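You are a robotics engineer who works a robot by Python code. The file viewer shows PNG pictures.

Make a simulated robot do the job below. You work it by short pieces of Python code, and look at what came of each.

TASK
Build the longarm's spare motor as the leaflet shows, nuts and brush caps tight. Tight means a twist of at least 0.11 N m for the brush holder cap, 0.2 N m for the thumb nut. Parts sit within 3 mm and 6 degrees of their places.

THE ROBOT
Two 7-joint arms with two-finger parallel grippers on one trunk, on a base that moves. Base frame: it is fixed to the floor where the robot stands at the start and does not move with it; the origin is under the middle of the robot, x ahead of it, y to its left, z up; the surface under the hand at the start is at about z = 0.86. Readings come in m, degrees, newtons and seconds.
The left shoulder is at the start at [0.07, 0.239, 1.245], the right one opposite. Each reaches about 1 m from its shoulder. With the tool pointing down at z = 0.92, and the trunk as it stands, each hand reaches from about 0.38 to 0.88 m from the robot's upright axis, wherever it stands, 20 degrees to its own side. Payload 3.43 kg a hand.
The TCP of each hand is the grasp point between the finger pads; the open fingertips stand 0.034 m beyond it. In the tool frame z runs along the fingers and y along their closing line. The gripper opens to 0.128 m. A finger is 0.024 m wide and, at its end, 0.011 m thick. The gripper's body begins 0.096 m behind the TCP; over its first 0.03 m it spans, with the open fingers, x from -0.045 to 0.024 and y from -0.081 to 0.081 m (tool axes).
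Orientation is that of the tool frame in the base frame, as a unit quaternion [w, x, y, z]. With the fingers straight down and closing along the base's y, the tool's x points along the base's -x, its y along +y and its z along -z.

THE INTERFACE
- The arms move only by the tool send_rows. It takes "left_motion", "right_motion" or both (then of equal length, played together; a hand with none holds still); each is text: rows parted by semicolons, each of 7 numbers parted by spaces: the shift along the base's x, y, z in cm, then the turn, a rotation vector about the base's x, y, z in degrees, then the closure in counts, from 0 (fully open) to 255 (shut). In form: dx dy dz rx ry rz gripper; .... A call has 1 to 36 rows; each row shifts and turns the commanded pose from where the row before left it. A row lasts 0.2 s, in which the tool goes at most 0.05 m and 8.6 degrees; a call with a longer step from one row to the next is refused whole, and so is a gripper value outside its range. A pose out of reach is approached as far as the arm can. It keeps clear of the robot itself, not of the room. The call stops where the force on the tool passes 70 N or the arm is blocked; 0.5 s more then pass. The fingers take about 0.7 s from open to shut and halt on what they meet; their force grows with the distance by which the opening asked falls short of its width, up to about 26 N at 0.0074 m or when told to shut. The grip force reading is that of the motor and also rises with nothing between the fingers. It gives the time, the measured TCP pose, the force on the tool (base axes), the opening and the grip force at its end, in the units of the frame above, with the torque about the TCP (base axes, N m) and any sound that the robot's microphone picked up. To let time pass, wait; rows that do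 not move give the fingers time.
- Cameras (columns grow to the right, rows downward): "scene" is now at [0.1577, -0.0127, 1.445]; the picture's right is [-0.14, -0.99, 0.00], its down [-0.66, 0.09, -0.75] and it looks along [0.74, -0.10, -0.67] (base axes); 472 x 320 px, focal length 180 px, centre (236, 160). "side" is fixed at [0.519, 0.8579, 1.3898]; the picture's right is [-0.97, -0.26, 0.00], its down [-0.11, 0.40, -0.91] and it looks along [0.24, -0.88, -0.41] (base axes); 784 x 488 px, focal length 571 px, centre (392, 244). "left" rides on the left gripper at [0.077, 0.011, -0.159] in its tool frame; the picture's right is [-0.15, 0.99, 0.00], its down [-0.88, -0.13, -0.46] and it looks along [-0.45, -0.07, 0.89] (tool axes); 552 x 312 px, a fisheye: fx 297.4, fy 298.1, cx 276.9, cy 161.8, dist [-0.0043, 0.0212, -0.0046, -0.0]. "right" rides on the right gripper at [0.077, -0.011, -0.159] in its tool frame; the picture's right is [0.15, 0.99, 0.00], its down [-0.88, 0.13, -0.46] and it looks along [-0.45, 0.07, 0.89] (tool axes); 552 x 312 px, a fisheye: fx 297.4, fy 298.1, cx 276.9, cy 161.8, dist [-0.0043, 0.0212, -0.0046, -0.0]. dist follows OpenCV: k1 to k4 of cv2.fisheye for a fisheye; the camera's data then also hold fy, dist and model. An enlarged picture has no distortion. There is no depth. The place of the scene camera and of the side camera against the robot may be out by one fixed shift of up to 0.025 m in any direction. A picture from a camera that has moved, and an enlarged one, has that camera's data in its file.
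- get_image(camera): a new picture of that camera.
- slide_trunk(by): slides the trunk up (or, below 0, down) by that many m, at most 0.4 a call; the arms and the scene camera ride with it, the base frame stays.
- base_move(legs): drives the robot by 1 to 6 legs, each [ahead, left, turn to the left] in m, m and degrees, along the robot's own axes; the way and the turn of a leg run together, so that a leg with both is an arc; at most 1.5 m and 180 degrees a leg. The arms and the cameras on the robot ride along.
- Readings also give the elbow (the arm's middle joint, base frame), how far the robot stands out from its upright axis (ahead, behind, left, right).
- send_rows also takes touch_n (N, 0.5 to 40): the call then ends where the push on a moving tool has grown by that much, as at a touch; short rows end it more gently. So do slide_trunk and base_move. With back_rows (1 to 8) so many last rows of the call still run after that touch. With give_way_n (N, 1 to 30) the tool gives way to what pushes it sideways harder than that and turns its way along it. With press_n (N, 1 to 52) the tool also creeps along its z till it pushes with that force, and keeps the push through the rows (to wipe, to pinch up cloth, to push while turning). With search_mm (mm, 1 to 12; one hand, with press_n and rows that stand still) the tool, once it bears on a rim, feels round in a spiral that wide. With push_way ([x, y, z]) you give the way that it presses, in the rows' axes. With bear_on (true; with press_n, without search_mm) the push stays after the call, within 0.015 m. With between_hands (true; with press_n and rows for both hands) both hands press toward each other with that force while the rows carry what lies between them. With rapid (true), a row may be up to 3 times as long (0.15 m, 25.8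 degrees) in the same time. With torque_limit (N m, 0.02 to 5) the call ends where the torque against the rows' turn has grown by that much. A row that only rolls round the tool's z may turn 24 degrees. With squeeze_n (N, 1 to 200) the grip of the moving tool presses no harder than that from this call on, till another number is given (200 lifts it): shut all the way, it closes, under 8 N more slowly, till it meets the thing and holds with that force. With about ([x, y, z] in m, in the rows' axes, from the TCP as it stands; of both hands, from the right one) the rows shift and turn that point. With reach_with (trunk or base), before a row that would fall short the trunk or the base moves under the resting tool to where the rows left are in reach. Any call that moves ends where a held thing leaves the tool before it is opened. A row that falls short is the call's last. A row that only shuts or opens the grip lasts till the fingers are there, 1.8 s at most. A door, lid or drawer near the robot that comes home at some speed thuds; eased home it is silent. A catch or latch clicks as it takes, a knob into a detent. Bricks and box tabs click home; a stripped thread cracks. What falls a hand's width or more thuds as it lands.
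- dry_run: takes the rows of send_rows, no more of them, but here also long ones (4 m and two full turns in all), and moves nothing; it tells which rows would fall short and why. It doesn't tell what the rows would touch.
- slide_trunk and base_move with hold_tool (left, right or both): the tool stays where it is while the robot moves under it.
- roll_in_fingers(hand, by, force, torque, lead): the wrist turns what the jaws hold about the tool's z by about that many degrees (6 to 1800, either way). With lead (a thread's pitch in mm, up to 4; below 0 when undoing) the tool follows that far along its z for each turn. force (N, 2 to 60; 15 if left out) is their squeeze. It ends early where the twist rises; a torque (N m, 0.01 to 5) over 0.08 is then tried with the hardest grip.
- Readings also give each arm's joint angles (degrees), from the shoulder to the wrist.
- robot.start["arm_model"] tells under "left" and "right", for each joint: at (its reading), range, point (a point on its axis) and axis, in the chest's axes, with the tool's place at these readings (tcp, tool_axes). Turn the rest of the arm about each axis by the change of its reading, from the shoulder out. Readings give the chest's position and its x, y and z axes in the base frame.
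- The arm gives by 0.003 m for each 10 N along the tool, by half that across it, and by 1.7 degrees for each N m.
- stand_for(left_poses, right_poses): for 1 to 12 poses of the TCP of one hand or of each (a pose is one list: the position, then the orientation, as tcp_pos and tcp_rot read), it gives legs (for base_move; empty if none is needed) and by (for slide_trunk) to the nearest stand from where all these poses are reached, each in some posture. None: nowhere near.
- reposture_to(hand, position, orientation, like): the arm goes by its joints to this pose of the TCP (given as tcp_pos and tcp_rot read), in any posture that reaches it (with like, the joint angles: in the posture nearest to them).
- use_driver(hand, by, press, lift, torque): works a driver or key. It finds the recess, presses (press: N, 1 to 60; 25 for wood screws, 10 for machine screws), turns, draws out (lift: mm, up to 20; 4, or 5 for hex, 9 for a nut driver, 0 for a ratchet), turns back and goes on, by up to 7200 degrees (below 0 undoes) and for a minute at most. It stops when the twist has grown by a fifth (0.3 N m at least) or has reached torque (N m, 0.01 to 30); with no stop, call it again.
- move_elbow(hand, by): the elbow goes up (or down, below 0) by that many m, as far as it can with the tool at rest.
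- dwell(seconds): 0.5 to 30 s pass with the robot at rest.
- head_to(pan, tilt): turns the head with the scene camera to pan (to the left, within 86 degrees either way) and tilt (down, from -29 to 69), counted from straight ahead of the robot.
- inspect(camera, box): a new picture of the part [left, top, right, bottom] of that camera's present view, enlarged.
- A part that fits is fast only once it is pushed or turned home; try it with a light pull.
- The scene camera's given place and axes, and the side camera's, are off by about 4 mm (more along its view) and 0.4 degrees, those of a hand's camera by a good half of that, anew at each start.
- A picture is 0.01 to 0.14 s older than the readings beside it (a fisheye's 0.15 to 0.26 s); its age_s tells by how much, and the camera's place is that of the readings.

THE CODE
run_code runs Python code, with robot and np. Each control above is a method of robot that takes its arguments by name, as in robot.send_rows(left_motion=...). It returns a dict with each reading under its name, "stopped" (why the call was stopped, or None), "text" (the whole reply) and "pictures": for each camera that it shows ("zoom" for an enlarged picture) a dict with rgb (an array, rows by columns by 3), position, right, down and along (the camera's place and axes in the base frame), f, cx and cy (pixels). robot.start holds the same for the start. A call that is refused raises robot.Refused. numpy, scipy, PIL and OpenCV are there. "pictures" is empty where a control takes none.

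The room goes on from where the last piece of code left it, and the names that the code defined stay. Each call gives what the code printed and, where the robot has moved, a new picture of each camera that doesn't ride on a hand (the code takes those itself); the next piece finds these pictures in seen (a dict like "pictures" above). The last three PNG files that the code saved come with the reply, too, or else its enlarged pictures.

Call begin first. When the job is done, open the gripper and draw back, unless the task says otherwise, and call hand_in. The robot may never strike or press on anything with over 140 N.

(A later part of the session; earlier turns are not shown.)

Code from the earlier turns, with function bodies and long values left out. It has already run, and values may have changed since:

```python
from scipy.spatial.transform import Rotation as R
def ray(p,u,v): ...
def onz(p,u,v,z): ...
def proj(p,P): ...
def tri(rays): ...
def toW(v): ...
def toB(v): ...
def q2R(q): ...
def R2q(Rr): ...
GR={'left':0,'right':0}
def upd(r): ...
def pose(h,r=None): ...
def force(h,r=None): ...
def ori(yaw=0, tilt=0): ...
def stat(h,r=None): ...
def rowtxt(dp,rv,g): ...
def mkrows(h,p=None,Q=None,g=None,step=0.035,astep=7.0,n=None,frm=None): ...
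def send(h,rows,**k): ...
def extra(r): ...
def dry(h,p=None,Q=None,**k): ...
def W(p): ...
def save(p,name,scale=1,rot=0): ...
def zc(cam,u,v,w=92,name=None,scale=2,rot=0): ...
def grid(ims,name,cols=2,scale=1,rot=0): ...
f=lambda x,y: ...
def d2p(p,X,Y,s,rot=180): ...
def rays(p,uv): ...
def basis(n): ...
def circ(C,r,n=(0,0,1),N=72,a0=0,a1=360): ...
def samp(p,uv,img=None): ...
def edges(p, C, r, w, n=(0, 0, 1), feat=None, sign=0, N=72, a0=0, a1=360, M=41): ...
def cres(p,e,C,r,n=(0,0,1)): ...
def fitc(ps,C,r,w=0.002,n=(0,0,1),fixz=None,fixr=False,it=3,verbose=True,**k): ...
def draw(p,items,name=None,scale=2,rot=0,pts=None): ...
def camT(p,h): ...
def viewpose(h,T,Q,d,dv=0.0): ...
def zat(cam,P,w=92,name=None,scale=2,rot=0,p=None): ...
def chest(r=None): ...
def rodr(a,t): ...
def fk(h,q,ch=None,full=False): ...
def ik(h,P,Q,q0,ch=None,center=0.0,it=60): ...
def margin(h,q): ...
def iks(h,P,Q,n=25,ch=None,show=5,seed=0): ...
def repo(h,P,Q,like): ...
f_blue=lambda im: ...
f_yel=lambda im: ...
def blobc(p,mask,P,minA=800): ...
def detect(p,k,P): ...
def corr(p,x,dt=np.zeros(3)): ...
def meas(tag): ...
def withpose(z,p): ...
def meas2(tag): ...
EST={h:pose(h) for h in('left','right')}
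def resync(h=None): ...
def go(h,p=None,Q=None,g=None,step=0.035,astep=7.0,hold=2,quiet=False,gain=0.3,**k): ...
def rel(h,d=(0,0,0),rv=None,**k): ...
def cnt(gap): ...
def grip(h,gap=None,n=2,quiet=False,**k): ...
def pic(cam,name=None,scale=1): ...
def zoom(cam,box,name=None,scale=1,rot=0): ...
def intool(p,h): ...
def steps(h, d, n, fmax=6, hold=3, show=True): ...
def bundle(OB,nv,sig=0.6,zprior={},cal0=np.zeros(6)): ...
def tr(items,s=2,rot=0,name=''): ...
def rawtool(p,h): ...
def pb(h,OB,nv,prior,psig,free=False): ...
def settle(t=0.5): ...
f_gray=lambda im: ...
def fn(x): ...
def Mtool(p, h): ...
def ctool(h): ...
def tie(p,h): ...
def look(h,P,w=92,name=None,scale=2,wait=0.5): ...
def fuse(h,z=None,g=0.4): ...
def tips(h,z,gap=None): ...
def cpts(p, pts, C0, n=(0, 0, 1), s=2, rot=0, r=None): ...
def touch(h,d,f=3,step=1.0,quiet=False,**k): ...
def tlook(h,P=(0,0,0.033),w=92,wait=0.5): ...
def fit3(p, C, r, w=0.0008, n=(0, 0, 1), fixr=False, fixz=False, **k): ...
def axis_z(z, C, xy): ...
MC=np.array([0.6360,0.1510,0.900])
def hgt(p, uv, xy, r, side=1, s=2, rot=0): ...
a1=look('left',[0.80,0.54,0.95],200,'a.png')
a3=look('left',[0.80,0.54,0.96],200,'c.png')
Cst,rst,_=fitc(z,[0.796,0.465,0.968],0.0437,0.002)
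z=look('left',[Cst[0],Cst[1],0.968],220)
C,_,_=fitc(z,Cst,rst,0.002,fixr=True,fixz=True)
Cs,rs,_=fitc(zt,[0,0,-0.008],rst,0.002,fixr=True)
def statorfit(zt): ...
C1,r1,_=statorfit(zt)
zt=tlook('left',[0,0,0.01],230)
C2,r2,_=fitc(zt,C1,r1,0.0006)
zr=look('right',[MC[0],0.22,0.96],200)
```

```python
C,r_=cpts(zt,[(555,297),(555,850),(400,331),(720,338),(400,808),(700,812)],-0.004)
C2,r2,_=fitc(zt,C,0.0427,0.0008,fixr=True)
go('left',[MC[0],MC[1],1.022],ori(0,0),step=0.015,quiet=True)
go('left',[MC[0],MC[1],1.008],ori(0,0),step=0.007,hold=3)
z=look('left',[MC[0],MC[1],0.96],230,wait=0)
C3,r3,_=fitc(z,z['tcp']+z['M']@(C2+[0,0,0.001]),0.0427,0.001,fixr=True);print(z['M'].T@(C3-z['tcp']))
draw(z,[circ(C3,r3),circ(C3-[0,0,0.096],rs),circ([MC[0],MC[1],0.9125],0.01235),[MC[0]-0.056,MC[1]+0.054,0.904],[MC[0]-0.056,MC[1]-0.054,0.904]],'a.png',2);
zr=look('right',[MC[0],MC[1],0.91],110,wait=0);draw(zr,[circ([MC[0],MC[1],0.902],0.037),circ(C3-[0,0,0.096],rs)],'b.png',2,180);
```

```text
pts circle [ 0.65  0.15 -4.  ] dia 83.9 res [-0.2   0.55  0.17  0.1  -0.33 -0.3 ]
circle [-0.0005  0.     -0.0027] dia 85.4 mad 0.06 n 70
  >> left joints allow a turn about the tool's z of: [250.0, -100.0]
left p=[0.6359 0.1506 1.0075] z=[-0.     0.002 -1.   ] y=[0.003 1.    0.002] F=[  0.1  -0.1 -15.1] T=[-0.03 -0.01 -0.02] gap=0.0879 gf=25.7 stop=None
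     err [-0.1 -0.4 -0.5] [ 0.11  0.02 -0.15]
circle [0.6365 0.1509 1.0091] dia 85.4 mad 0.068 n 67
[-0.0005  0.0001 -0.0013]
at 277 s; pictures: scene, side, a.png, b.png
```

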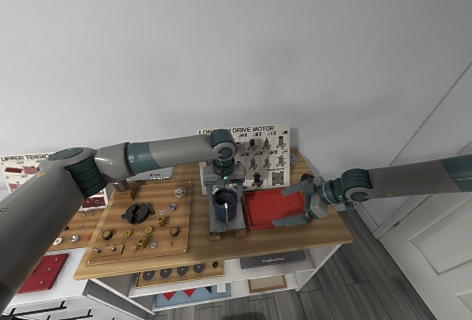

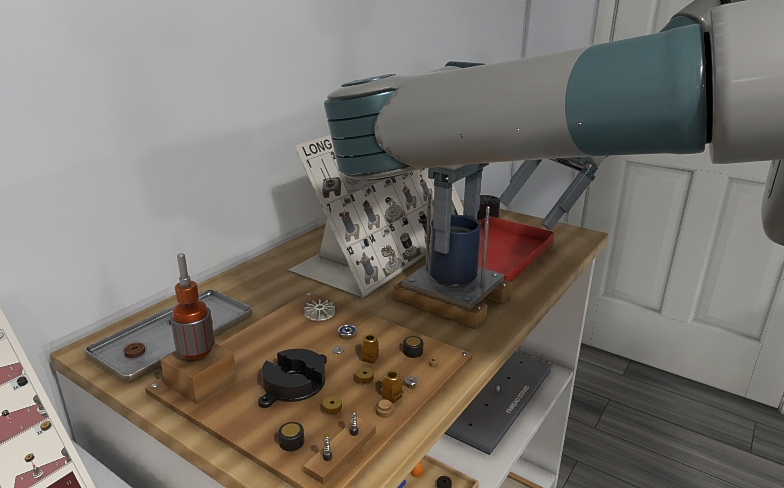

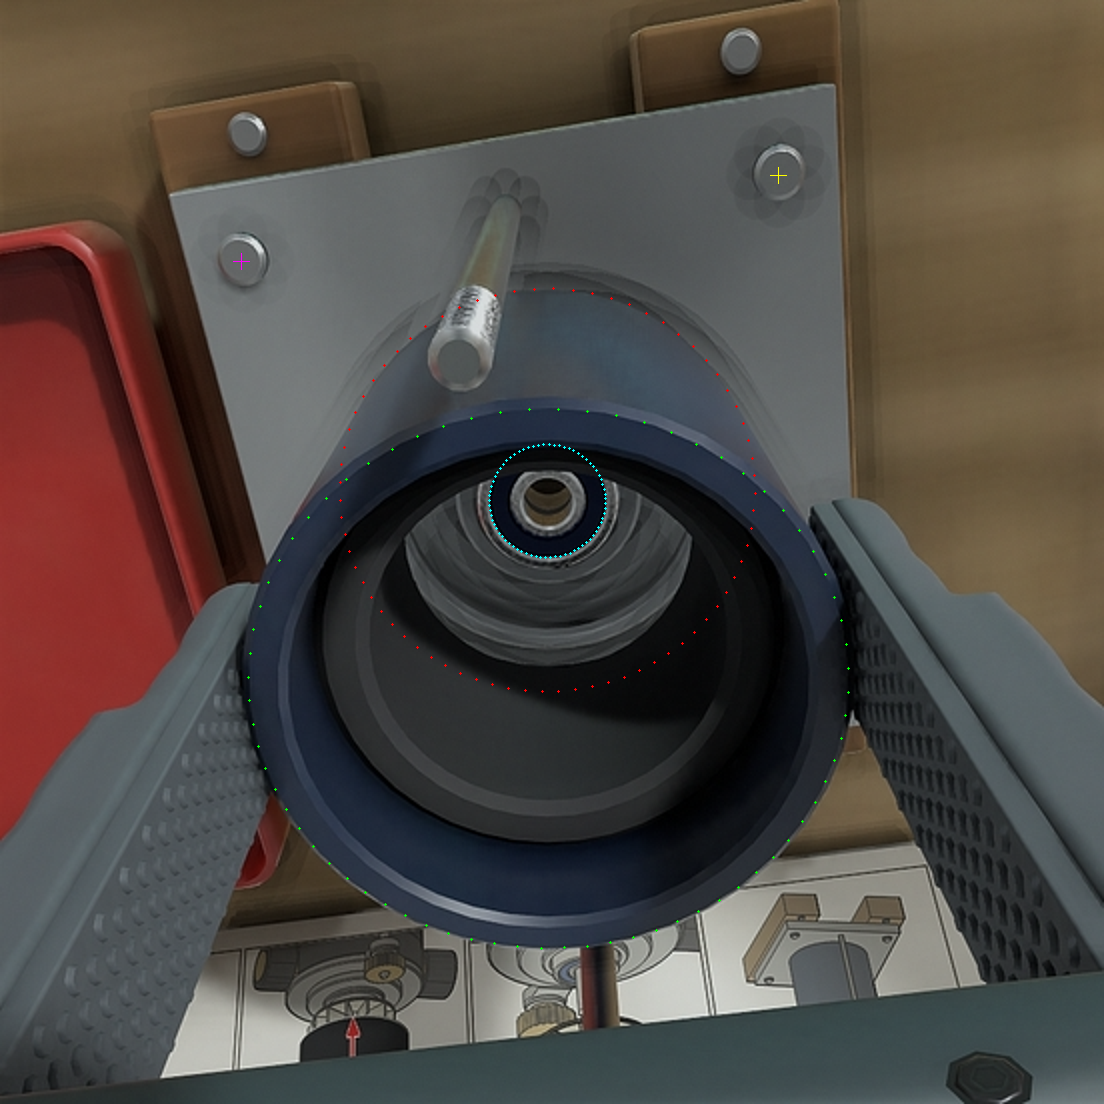

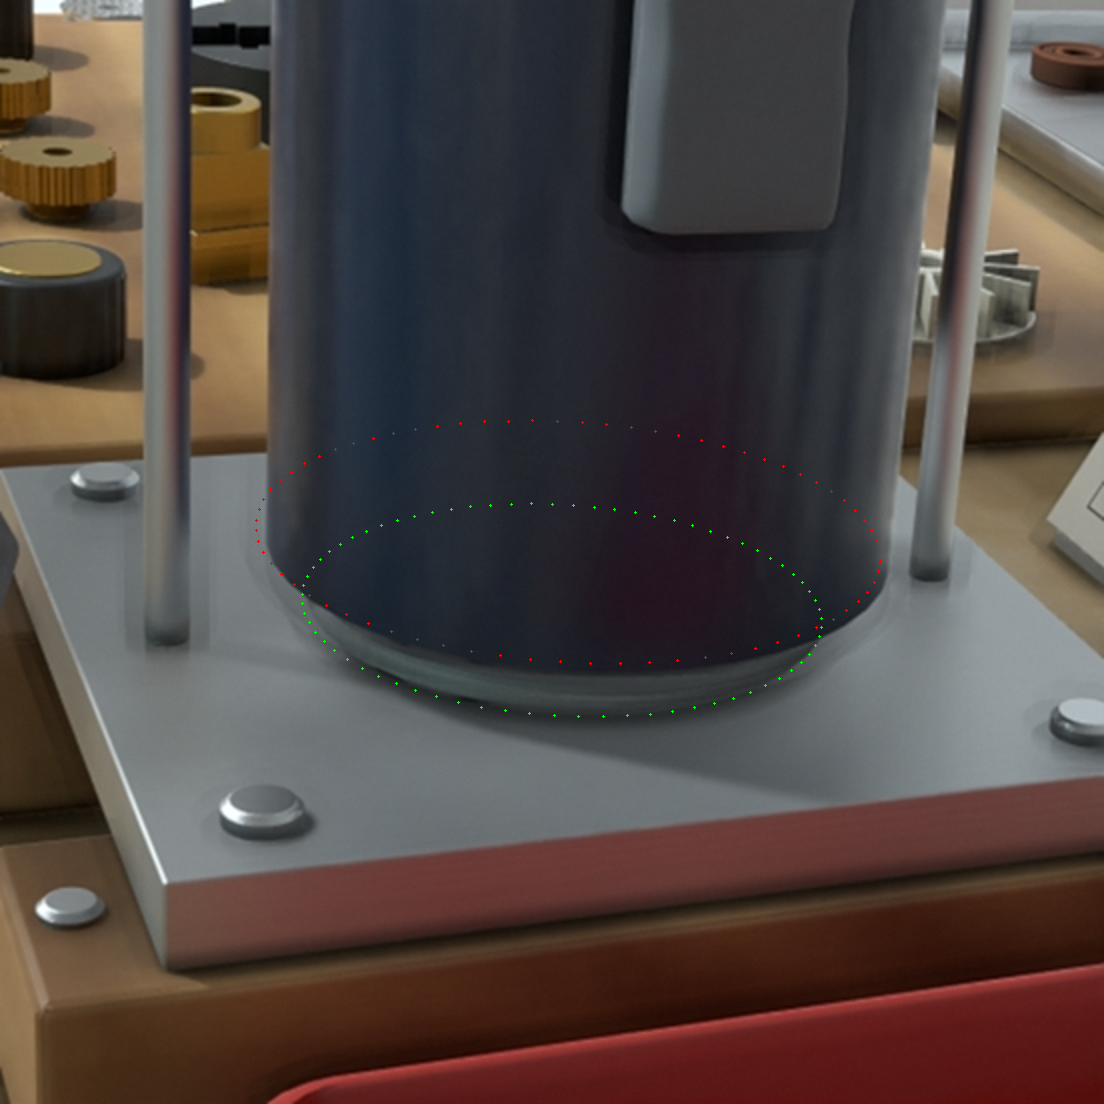

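```python
rel('left',[-0.5,0,-3],quiet=True)
def steps(h,d,n,fmax=6,hold=2,show=True,F0=(0,0,0),lat=None):
    d=np.array(d,float);u=d/np.linalg.norm(d);out=[]
    for i in range(n):
        r=send(h,[rowtxt(d*1e-3,[0,0,0],GR[h])]+[rowtxt([0,0,0],[0,0,0],GR[h])]*hold)
        EST[h]=(EST[h][0]+d*1e-3,EST[h][1]);F=force(h);out.append((EST[h][0].copy(),pose(h)[0],F))
        if show: print(i,'cmd',(EST[h][0]*1e3).round(1),'meas',(pose(h)[0]*1e3).round(1),'F',F.round(1),'T',toW(r[h+'_torque']).round(2),r['stopped'] or '',' '.join(l for l in r['text'].split('\n') if 'sound' in l or 'heard' in l))
        if r['stopped']: resync(h);break
        G=F-np.array(F0)
        if -G@u>fmax or np.linalg.norm(G-u*(G@u))>(lat or max(fmax,6)): break
    return out
steps('left',[0,0,-1.5],9,13,F0=[0,0,-14.6],lat=6)
zr=look('right',[MC[0],MC[1],0.91],110,wait=0);draw(zr,[circ([MC[0],MC[1],0.902],0.044)],'b.png',2,180);
```

```text
0 cmd [ 635.5  150.9 1003.4] meas [ 634.6  150.3 1003.4] F [ -0.    0.  -14.6] T [-0.03  0.04  0.  ]  
1 cmd [ 635.5  150.9 1001.8] meas [ 632.9  150.  1002.3] F [  0.1  -0.1 -14.6] T [-0.01  0.02 -0.01]  
2 cmd [ 635.5  150.9 1000.3] meas [634.4 149.6 999.1] F [  0.3   0.3 -14.6] T [ 0.01  0.   -0.02]  
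3 cmd [635.5 150.9 998.8] meas [634.4 149.7 999.2] F [  1.1  -0.5 -10.3] T [-0.    0.04  0.01]  
4 cmd [635.5 150.9 997.4] meas [634.2 150.1 999.1] F [ 1.2 -1.7 -6.7] T [ 0.18  0.08 -0.01]  
5 cmd [635.5 150.9 995.8] meas [634.4 150.  999.2] F [-0.4 -0.1 -3.6] T [ 0.39 -0.02  0.  ]  
6 cmd [635.5 150.9 994.4] meas [634.5 150.1 999.2] F [ 1.5 -0.7  1.3] T [-0.14  0.17  0.09]
at 283 s; pictures: scene, side, b.png
```

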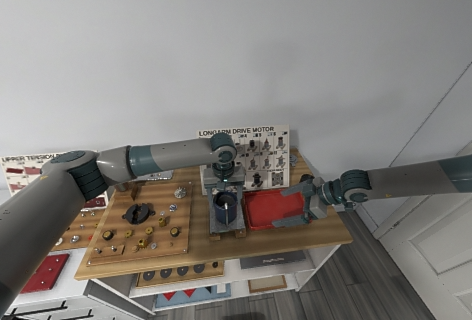

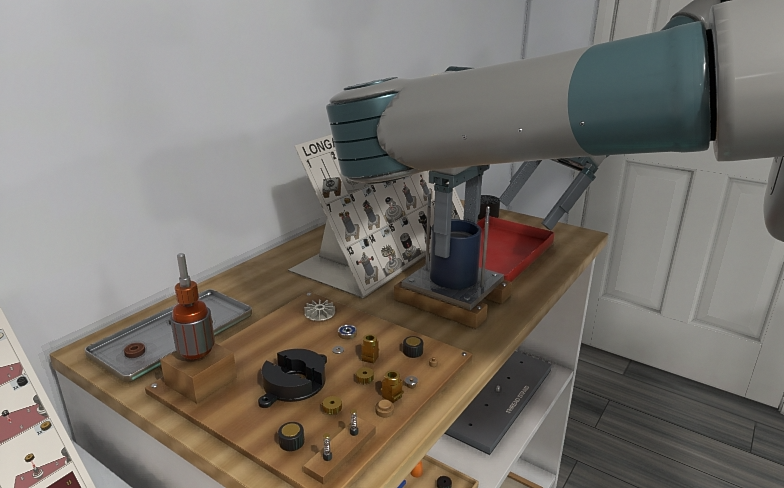

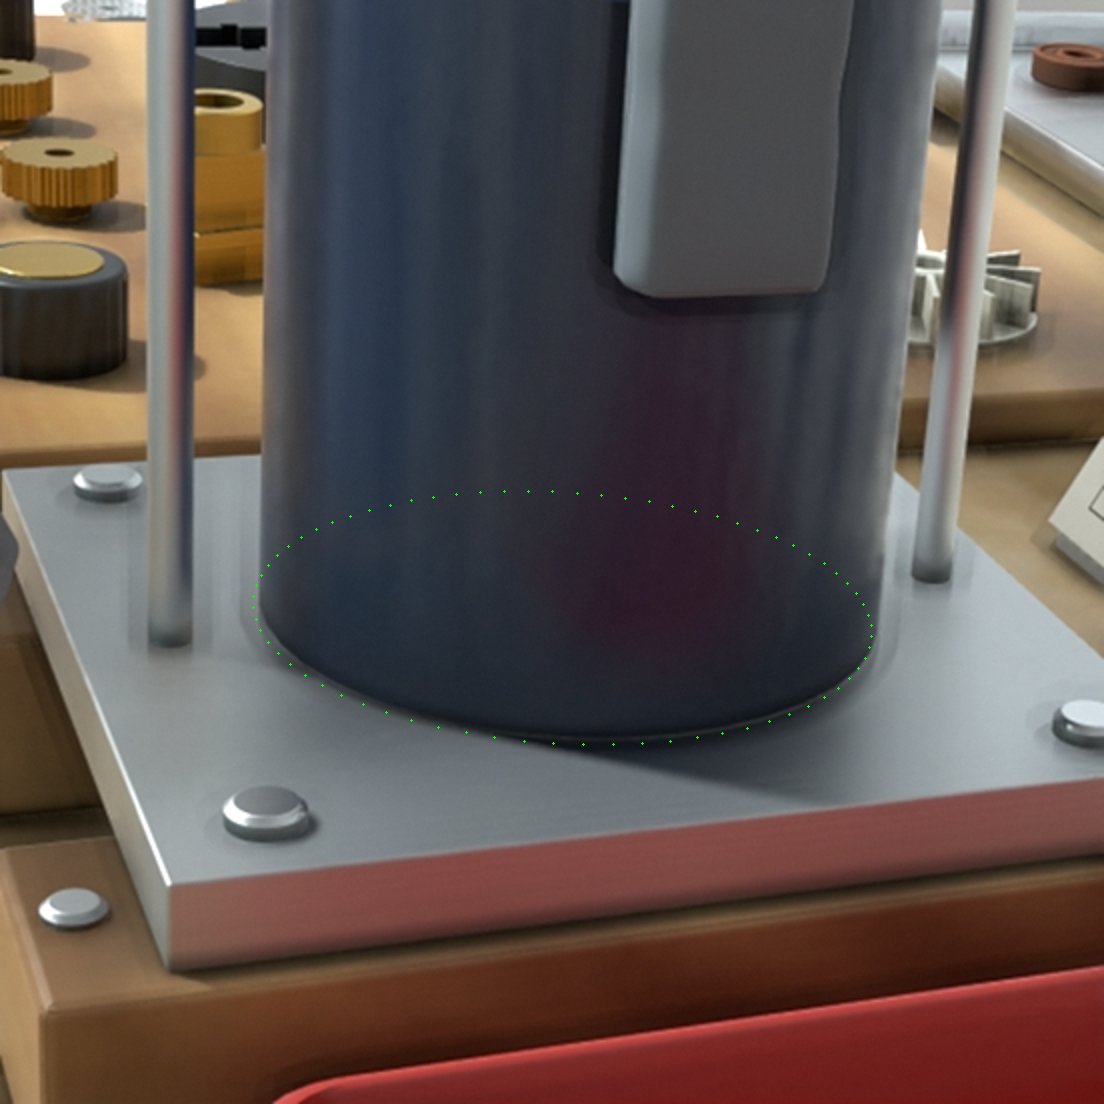

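```python
grip('left',0.108,n=4);resync('left')
go('left',[MC[0],MC[1],1.06],ori(0,0),step=0.012)
z=look('left',[MC[0],MC[1],0.98],200)
C3,r3,_=fitc(z,[MC[0],MC[1],0.999],0.0427,0.0015,fixr=True)
draw(z,[circ(C3,r3),circ([MC[0],MC[1],0.9125],0.01235),[MC[0]-0.056,MC[1]+0.054,0.904],[MC[0]-0.056,MC[1]-0.054,0.904]],'a.png',2);
go('left',[0.65,0.36,1.10],ori(0,0),quiet=True)
go('left',[0.745,0.586,1.13],ori(0,0),g=cnt(0.06),quiet=True)
a4=look('left',[0.80,0.586,1.0],130,'b.png');
go('left',[0.72,0.586,1.09],ori(0,35),g=0,quiet=True)
a5=look('left',[0.80,0.586,1.0],230,'c.png');
```

```text
>> left joints allow a turn about the tool's z of: [250.0, -100.0]
left p=[0.6338 0.1511 0.9988] z=[-0.001  0.004 -1.   ] y=[0.003 1.    0.004] F=[-0.  -0.1 -2. ] T=[0.01 0.   0.01] gap=0.1081 gf=0.0 stop=None
  >> left joints allow a turn about the tool's z of: [250.0, -90.0]
left p=[0.6373 0.1498 1.0556] z=[ 0.006 -0.009 -1.   ] y=[ 0.001  1.    -0.009] F=[-0.3  0.5  0.4] T=[-0.03  0.02 -0.02] gap=0.1081 gf=0.1 stop=None
     err [ 1.3 -1.2 -4.4] [-0.52 -0.33 -0.04]
circle [0.6341 0.1507 1.0049] dia 85.4 mad 0.132 n 73
left p=[0.649  0.3605 1.0971] z=[-0.001 -0.004 -1.   ] y=[-0.005  1.    -0.004] F=[-0.2  0.7  0.3] T=[-0.01  0.01  0.03] gap=0.1081 gf=0.1 stop=None
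     err [-1.   0.5 -2.9] [-0.25  0.07  0.3 ]
left p=[0.7219 0.5878 1.088 ] z=[ 0.572 -0.001 -0.82 ] y=[0.003 1.    0.001] F=[ 0.1 -0.   0.2] T=[ 0.02  0.02 -0.02] gap=0.1279 gf=0.0 stop=None
     err [ 1.9  1.8 -2. ] [ 0.05  0.13 -0.15]
at 295 s; pictures: scene, side, a.png, b.png, c.png
```

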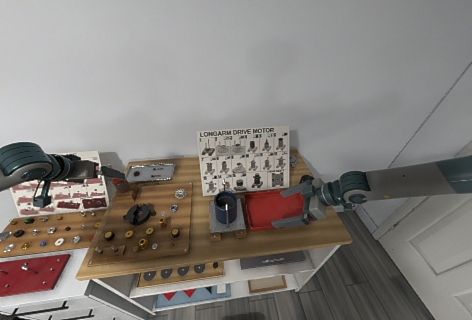

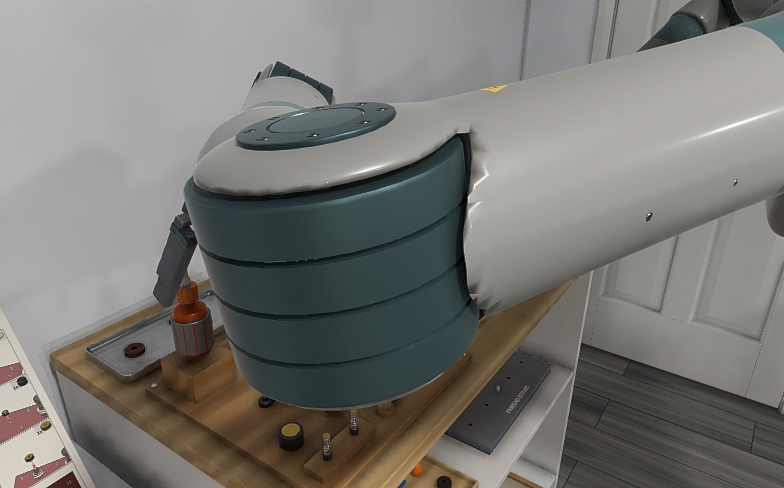

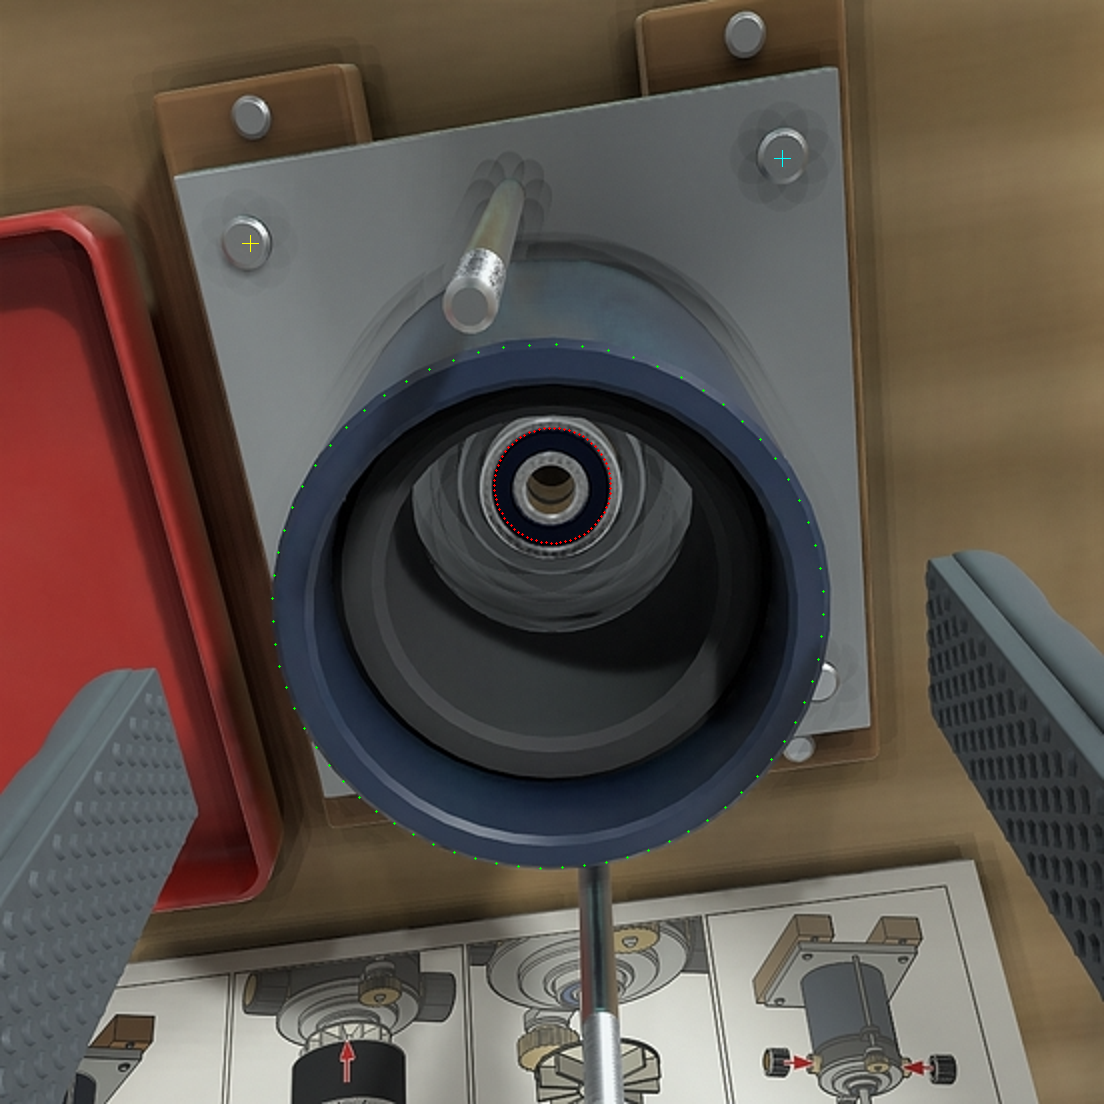

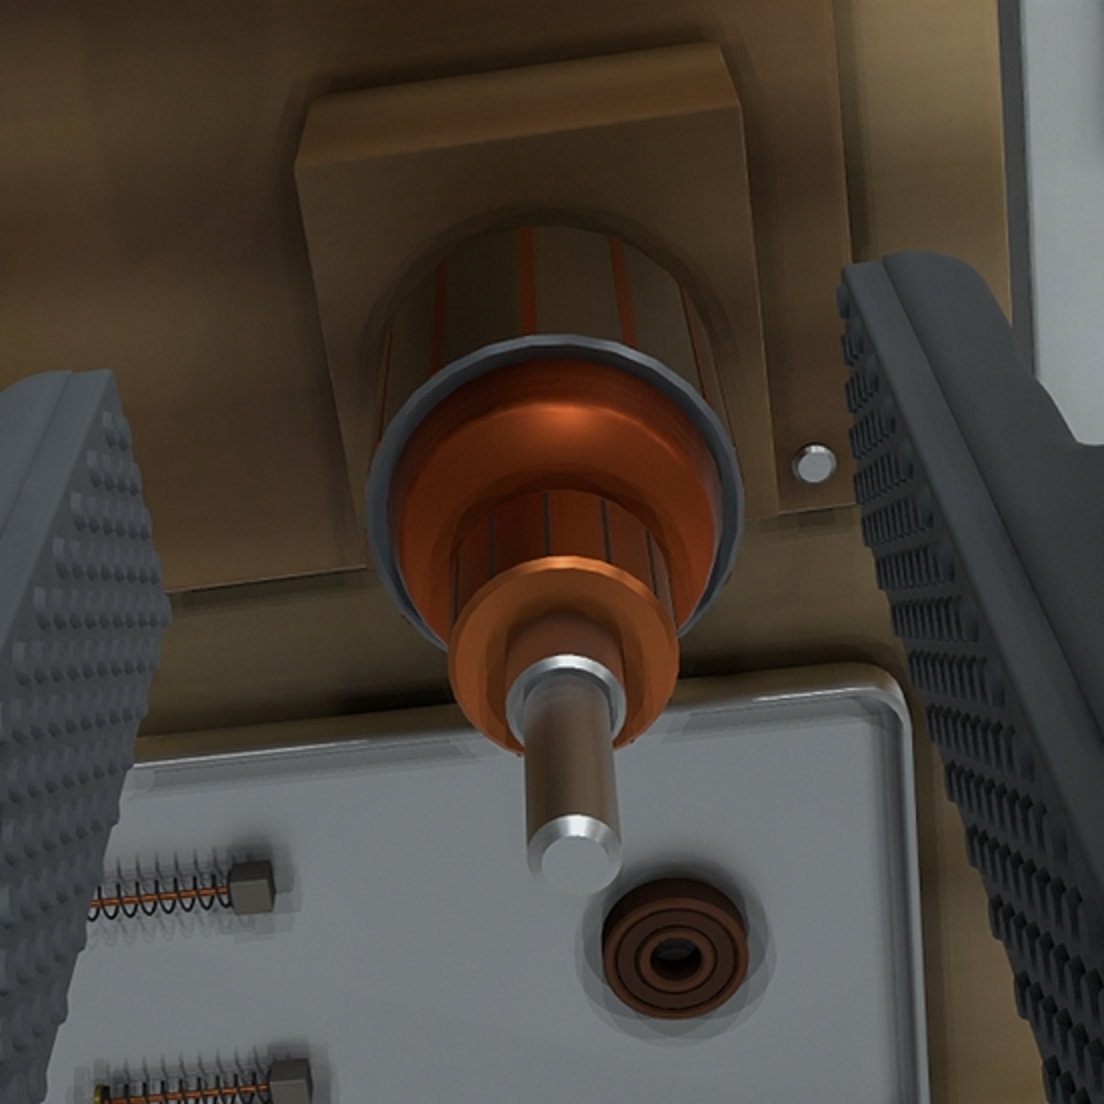

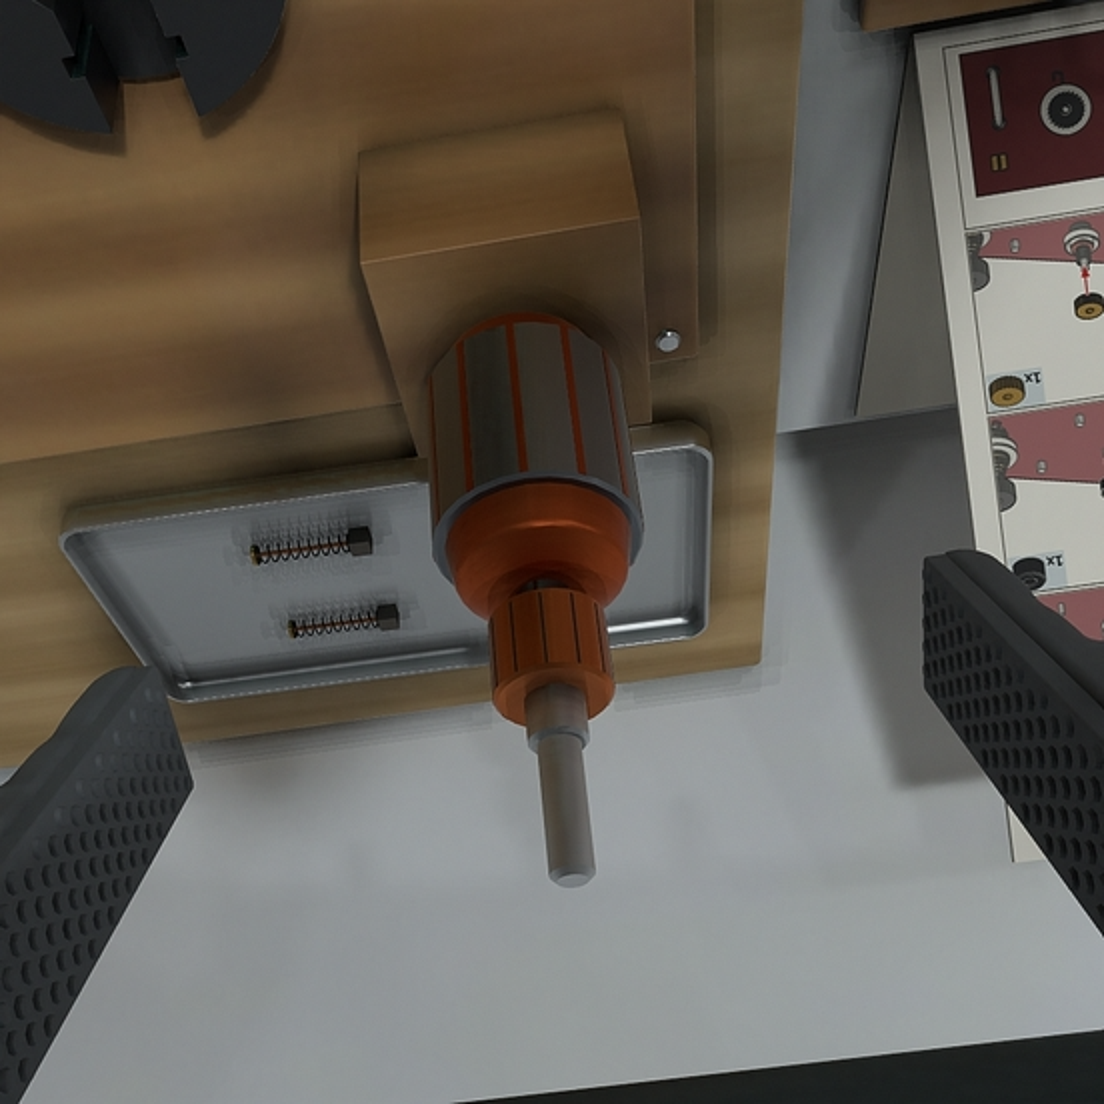

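```python
def unt(z,h='left'):
    q=dict(z);q['position']=z['position']+z['tcp_pic']-z['tcp'];return q
for z_ in(a1,a3,a4,a5): print((z_['tcp_pic']-z_['tcp'])*1e3)
A1,A3,A4,A5=[unt(z_) for z_ in(a1,a3,a4,a5)]
top=tr([(A1,(871,749)),(A4,(574,862)),(A5,(571,880))],name='shaft top')
sh=tr([(A1,(811,668)),(A4,(566,706)),(A5,(558,741))],name='shoulder')
cm=tr([(A1,(790,639)),(A4,(563,659)),(A5,(553,694))],name='comm top')
co=tr([(A1,(731,562)),(A4,(555,508)),(A5,(538,540))],name='core top')
print(cpts(A4,[(448,655),(680,662),(563,557),(500,742),(635,738)],cm[2]))
print(cpts(A4,[(506,703),(627,708),(566,654)],sh[2]))
print(cpts(A4,[(528,855),(622,855),(575,815)],top[2]-0.0015))
print(cpts(A4,[(366,500),(745,512),(555,335),(420,620),(700,620)],co[2]))
xy=(co+cm)/2
print('comm bottom',hgt(A5,(546,589),xy,0.014,-1),'core bottom',hgt(A5,(520,322),xy,0.026,-1),hgt(A3,(745,343),xy,0.026,-1),'winding bottom',hgt(A3,(745,321),xy,0.021,-1))
print(tr([(A4,(297,166)),(A5,(362,263)),(A3,(560,271))],name='block corner'))
```

```text
[0.9234 1.2734 0.1369]
[-2.4497 -0.488   2.101 ]
[ 0.6989 -2.3095 -1.1862]
[ 0.5968  1.1113 -1.1215]
shaft top [ 801.5  585.2 1072.4] [0.71 0.65 0.36]
shoulder [ 801.4  585.6 1038.6] [1.12 0.86 0.5 ]
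comm top [ 801.1  585.5 1026.4] [0.9  0.85 0.48]
core top [800.7 585.7 981.8] [0.91 0.83 0.45]
pts circle [ 801.57  584.88 1026.38] dia 27.85 res [ 0.21  0.1  -0.14 -0.18  0.01]
(array([0.8016, 0.5849, 1.0264]), np.float64(0.013926317706163507))
pts circle [ 801.53  584.77 1038.65] dia 14.16 res [ 0.  0. -0.]
(array([0.8015, 0.5848, 1.0386]), np.float64(0.007080108630626021))
pts circle [ 801.72  584.73 1070.93] dia 9.86 res [-0.  0. -0.]
(array([0.8017, 0.5847, 1.0709]), np.float64(0.004931519512507181))
pts circle [801.57 585.2  981.81] dia 51.72 res [ 0.54 -0.08 -0.21 -0.55  0.28]
(array([0.8016, 0.5852, 0.9818]), np.float64(0.025861130218810802))
comm bottom 1006.74 core bottom 934.36 935.42 winding bottom 925.73
block corner [766.4 550.8 915.4] [0.58 0.53 0.25]
[0.7664 0.5508 0.9154]
at 295 s; pictures: none, as the robot has not moved
```

```python
go('left',[0.73,0.586,1.14],ori(0,0),quiet=True,gain=0.5)
go('left',[0.8013,0.5852,1.13],ori(0,0),g=cnt(0.044),quiet=True,gain=0.5)
go('left',[0.8013,0.5852,1.065],ori(0,0),step=0.015,gain=0.5)
z=look('left',[0.8013,0.5852,1.035],130)
Cc,rc,_=fitc(z,[0.8013,0.5852,1.026],0.014,0.0015)
draw(z,[circ(Cc,rc),circ([Cc[0],Cc[1],1.0386],0.007),circ([Cc[0],Cc[1],1.071],0.005),circ([Cc[0],Cc[1],0.9818],0.026)]+tips('left',z),'a.png',2);print((Cc-z['tcp'])*1e3,(z['tcp_pic']-z['tcp'])*1e3)
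```

```text
left p=[0.8001 0.5856 1.127 ] z=[ 0.004  0.001 -1.   ] y=[-0.003  1.     0.001] F=[0.5 0.3 0.1] T=[-0.04 -0.01 -0.01] gap=0.0443 gf=0.1 stop=None
     err [-1.2  0.4 -3. ] [ 0.04 -0.23  0.19]
  >> left joints allow a turn about the tool's z of: [190.0, -150.0]
left p=[0.8033 0.5847 1.0629] z=[-0.001  0.004 -1.   ] y=[0.005 1.    0.004] F=[ 0.5  0.  -0.3] T=[0.   0.   0.03] gap=0.0443 gf=0.0 stop=None
     err [ 2.  -0.5 -2.1] [ 0.23  0.04 -0.28]
circle [0.8011 0.586  1.026 ] dia 27.95 mad 0.028 n 65
[ -1.1969   1.0507 -37.95  ] [0.6768 0.5591 0.3769]
at 300 s; pictures: scene, side, a.png
```

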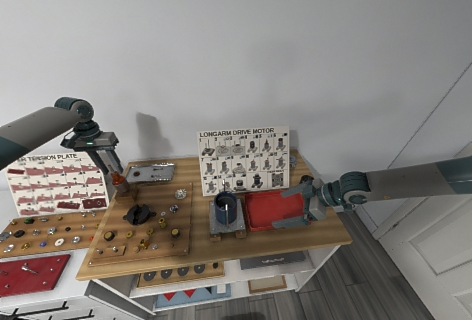

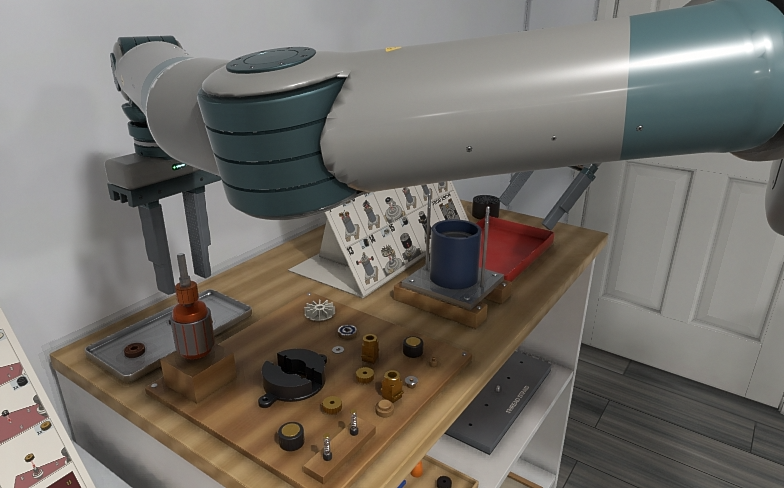

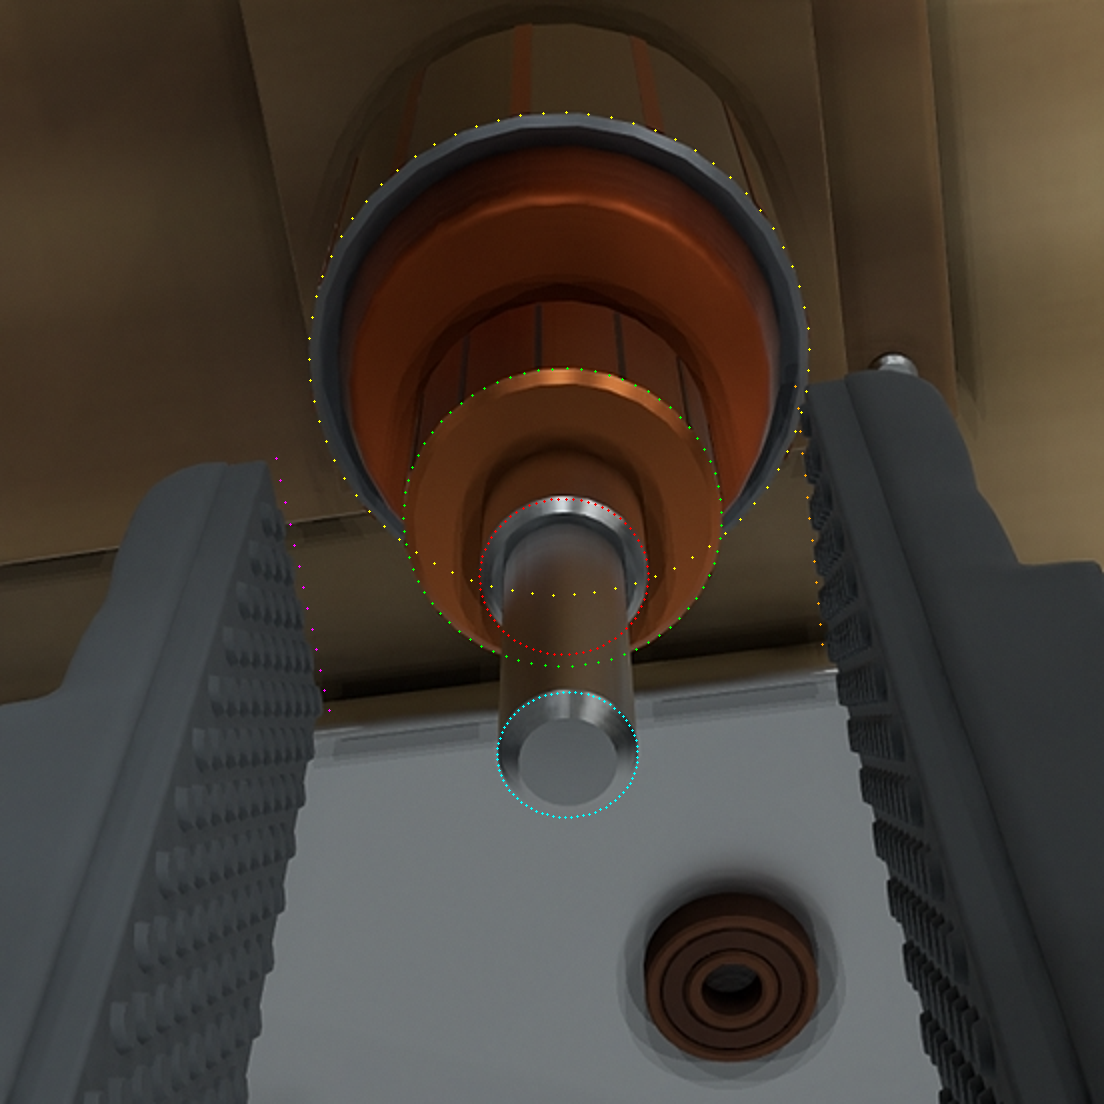

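```python
go('left',[Cc[0],Cc[1],1.040],ori(0,0),step=0.008,gain=0,quiet=True)
z=look('left',[Cc[0],Cc[1],1.035],130)
C,_,_=fitc(z,Cc,rc,0.0015);d=(C-z['tcp'])*1e3;print(d)
rel('left',[d[0],d[1],0],quiet=True)
grip('left',None,n=4)
steps('left',[0,0,2],4,25,lat=6)
rel('left',[0,0,50],step=0.006,hold=3)
zt=tlook('left',[0,0,0.01],130)
Cs,rs,_=fitc(zt,[0,0,0.014],rc,0.0015,fixr=True)
draw(zt,[circ(Cs,rs),circ(Cs+[0,0,-0.045],0.005),circ(Cs+[0,0,0.0442],0.026)],'a.png',2);
```

```text
circle [0.8017 0.5856 1.026 ] dia 27.71 mad 0.027 n 66
[  0.652   -0.4215 -14.    ]
  >> left joints allow a turn about the tool's z of: [190.0, -150.0]
left p=[0.8014 0.5857 1.0419] z=[-0.003 -0.005 -1.   ] y=[-0.003  1.    -0.005] F=[ 0.  -0.   0.1] T=[ 0.01  0.03 -0.01] gap=0.0279 gf=26.5 stop=None
0 cmd [ 801.7  585.6 1042. ] meas [ 801.6  585.5 1042. ] F [-0.3  0.5 -2.8] T [ 0.1   0.04 -0.02]  
1 cmd [ 801.7  585.6 1044. ] meas [ 801.6  587.  1041.5] F [ 0.1  0.  -9. ] T [-0.02 -0.06 -0.05]  
2 cmd [ 801.7  585.6 1046. ] meas [ 801.1  585.1 1045.4] F [ 0.3 -0.1 -9.2] T [-0.02  0.06 -0.05]  
3 cmd [ 801.7  585.6 1048. ] meas [ 801.8  585.2 1047.1] F [ -0.6   0.2 -10. ] T [0.1  0.1  0.03]  
  >> left joints allow a turn about the tool's z of: [190.0, -150.0]
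left p=[0.8013 0.5862 1.0989] z=[-0.001 -0.004 -1.   ] y=[-0.003  1.    -0.004] F=[-0.   0.3 -9.3] T=[0.01 0.01 0.01] gap=0.0279 gf=26.3 stop=None
     err [-0.4  0.6  0.9] [-0.25  0.07  0.19]
circle [-0.     -0.0001  0.0156] dia 27.95 mad 0.039 n 65
at 310 s; pictures: scene, side, a.png
```

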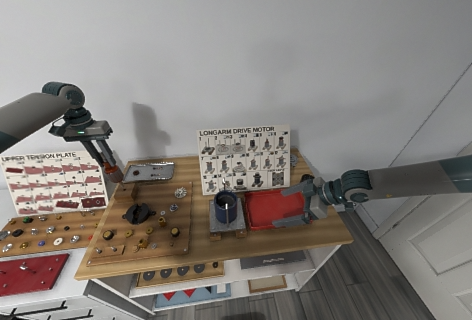

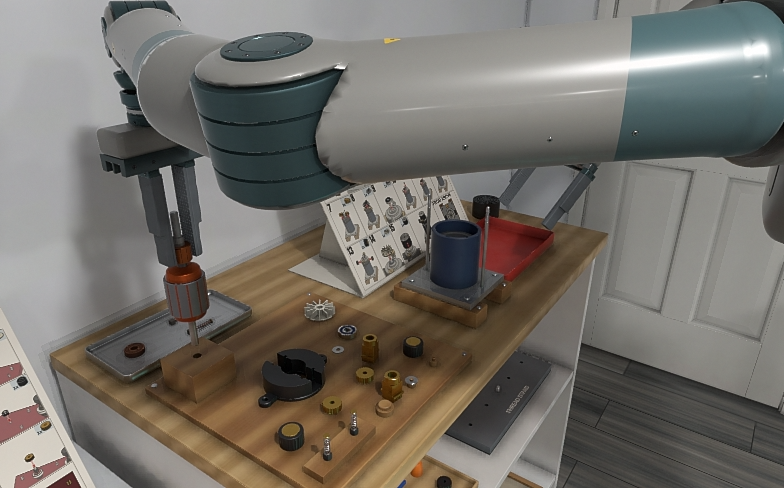

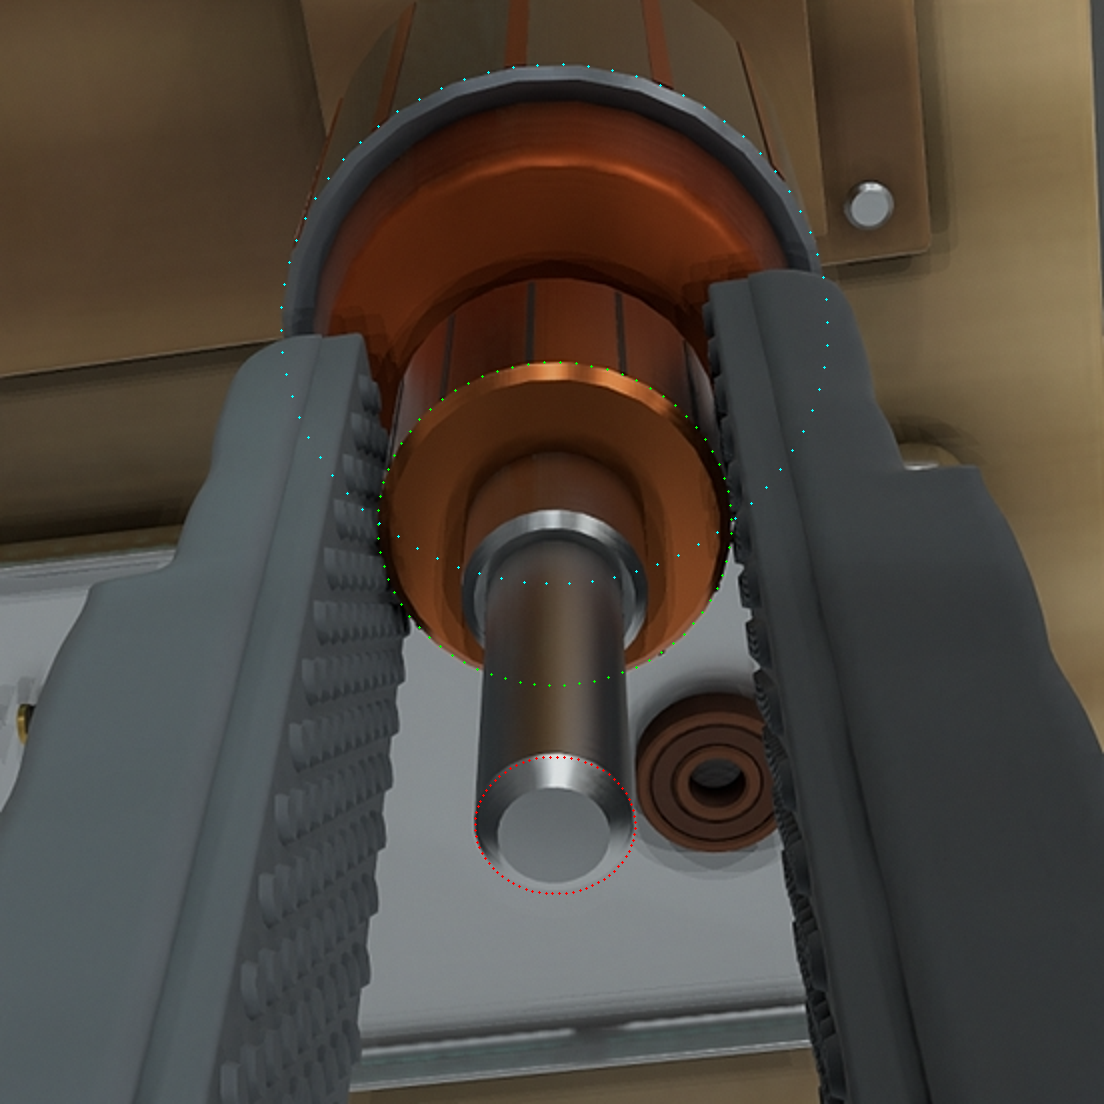

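```python
def go2(pl,Ql,pr,Qr,step=0.025,astep=6,hold=2,gain=0.3,**k):
    n=max(len(mkrows('left',pl,Ql,None,step,astep,frm=EST['left'])),len(mkrows('right',pr,Qr,None,step,astep,frm=EST['right'])))
    rows={h:mkrows(h,p,Q,n=n,frm=EST[h])+[rowtxt([0,0,0],[0,0,0],GR[h])]*hold for h,p,Q in(('left',pl,Ql),('right',pr,Qr))}
    r=upd(robot.send_rows(left_motion='; '.join(rows['left']),right_motion='; '.join(rows['right']),**k));extra(r)
    for h,p,Q in(('left',pl,Ql),('right',pr,Qr)):
        pm,Qm=pose(h);p=np.asarray(p,float)
        if r['stopped'] or np.linalg.norm(pm-p)>0.005: resync(h)
        else: EST[h]=(p+gain*(pm-p),R.from_rotvec(gain*(Qm*Q.inv()).as_rotvec())*Q)
        stat(h)
    return r
dry('right',[0.60,-0.02,1.05],ori(75,55))
go2([0.76,0.53,1.19],ori(0),[0.60,-0.02,1.05],ori(75,55),step=0.02)
go('left',[MC[0],MC[1],1.19],ori(0),step=0.025)
z=look('left',[MC[0],MC[1],1.16],150)
zt=intool(z,'left');Cs,rs,_=fitc(zt,Cs+[0,0,0.001],rc,0.0015,fixr=True)
ax=lambda d:z['tcp']+z['M']@(Cs+[0,0,d])
draw(z,[circ(ax(0),rs),circ(ax(-0.045),0.005),circ(ax(0.0442),0.026),circ([MC[0],MC[1],0.999],0.0437),[MC[0]-0.057,MC[1],1.05]],'a.png',2);print(ax(0.15),z['M'][:,2])
zr=look('right',[MC[0],MC[1],1.04],140,wait=0);draw(zr,[circ([MC[0],MC[1],0.999],0.0437),circ(ax(0.15),0.005),circ(ax(0.091),0.026),[MC[0]-0.057,MC[1],1.05],[MC[0]+0.057,MC[1],1.05]],'b.png',2,180);
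```

```text
right hand would fall short: row 4, 6, 8, 10, 12 (row 4: joint 3, 7 at its end (1 is at the shoulder); short by 0.005 m and 2.0 degrees; another posture of the arm reaches the last pose; with reach_with the robot looks for a place from which the rows are in reach)
  >> right hand out of reach, approached as far as the arm can: row 2 (row 2: joint 3, 7 at its end (1 is at the shoulder); short by 0.012 m and 4.0 degrees) | left joints allow a turn about the tool's z of: [200.0, -140.0] | right joints allow a turn about the tool's z of: [360.0, 0.0]
left p=[0.7876 0.5655 1.1329] z=[-0.003 -0.005 -1.   ] y=[-0.003  1.    -0.005] F=[ -0.2  -0.7 -10.3] T=[-0.01  0.01  0.01] gap=0.0279 gf=26.4 stop=None
right p=[ 0.5811 -0.0504  1.0084] z=[ 0.322  0.594 -0.737] y=[-0.883  0.47  -0.007] F=[-0.1 -0.   0.1] T=[ 0.05  0.01 -0.04] gap=0.128 gf=0.1 stop=None
  >> left joints allow a turn about the tool's z of: [250.0, -90.0]
left p=[0.6353 0.1508 1.1891] z=[ 0.  0. -1.] y=[0.005 1.    0.   ] F=[-0.1 -0.2 -9.3] T=[ 0.01 -0.01 -0.01] gap=0.0279 gf=26.3 stop=None
     err [-0.7 -0.2 -0.9] [ 0.    0.   -0.28]
circle [ 0.0001 -0.0001  0.0155] dia 27.95 mad 0.041 n 62
[0.6356 0.1509 1.0243] [-0.001   0.0003 -1.    ]
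at 316 s; pictures: scene, side, a.png, b.png
```

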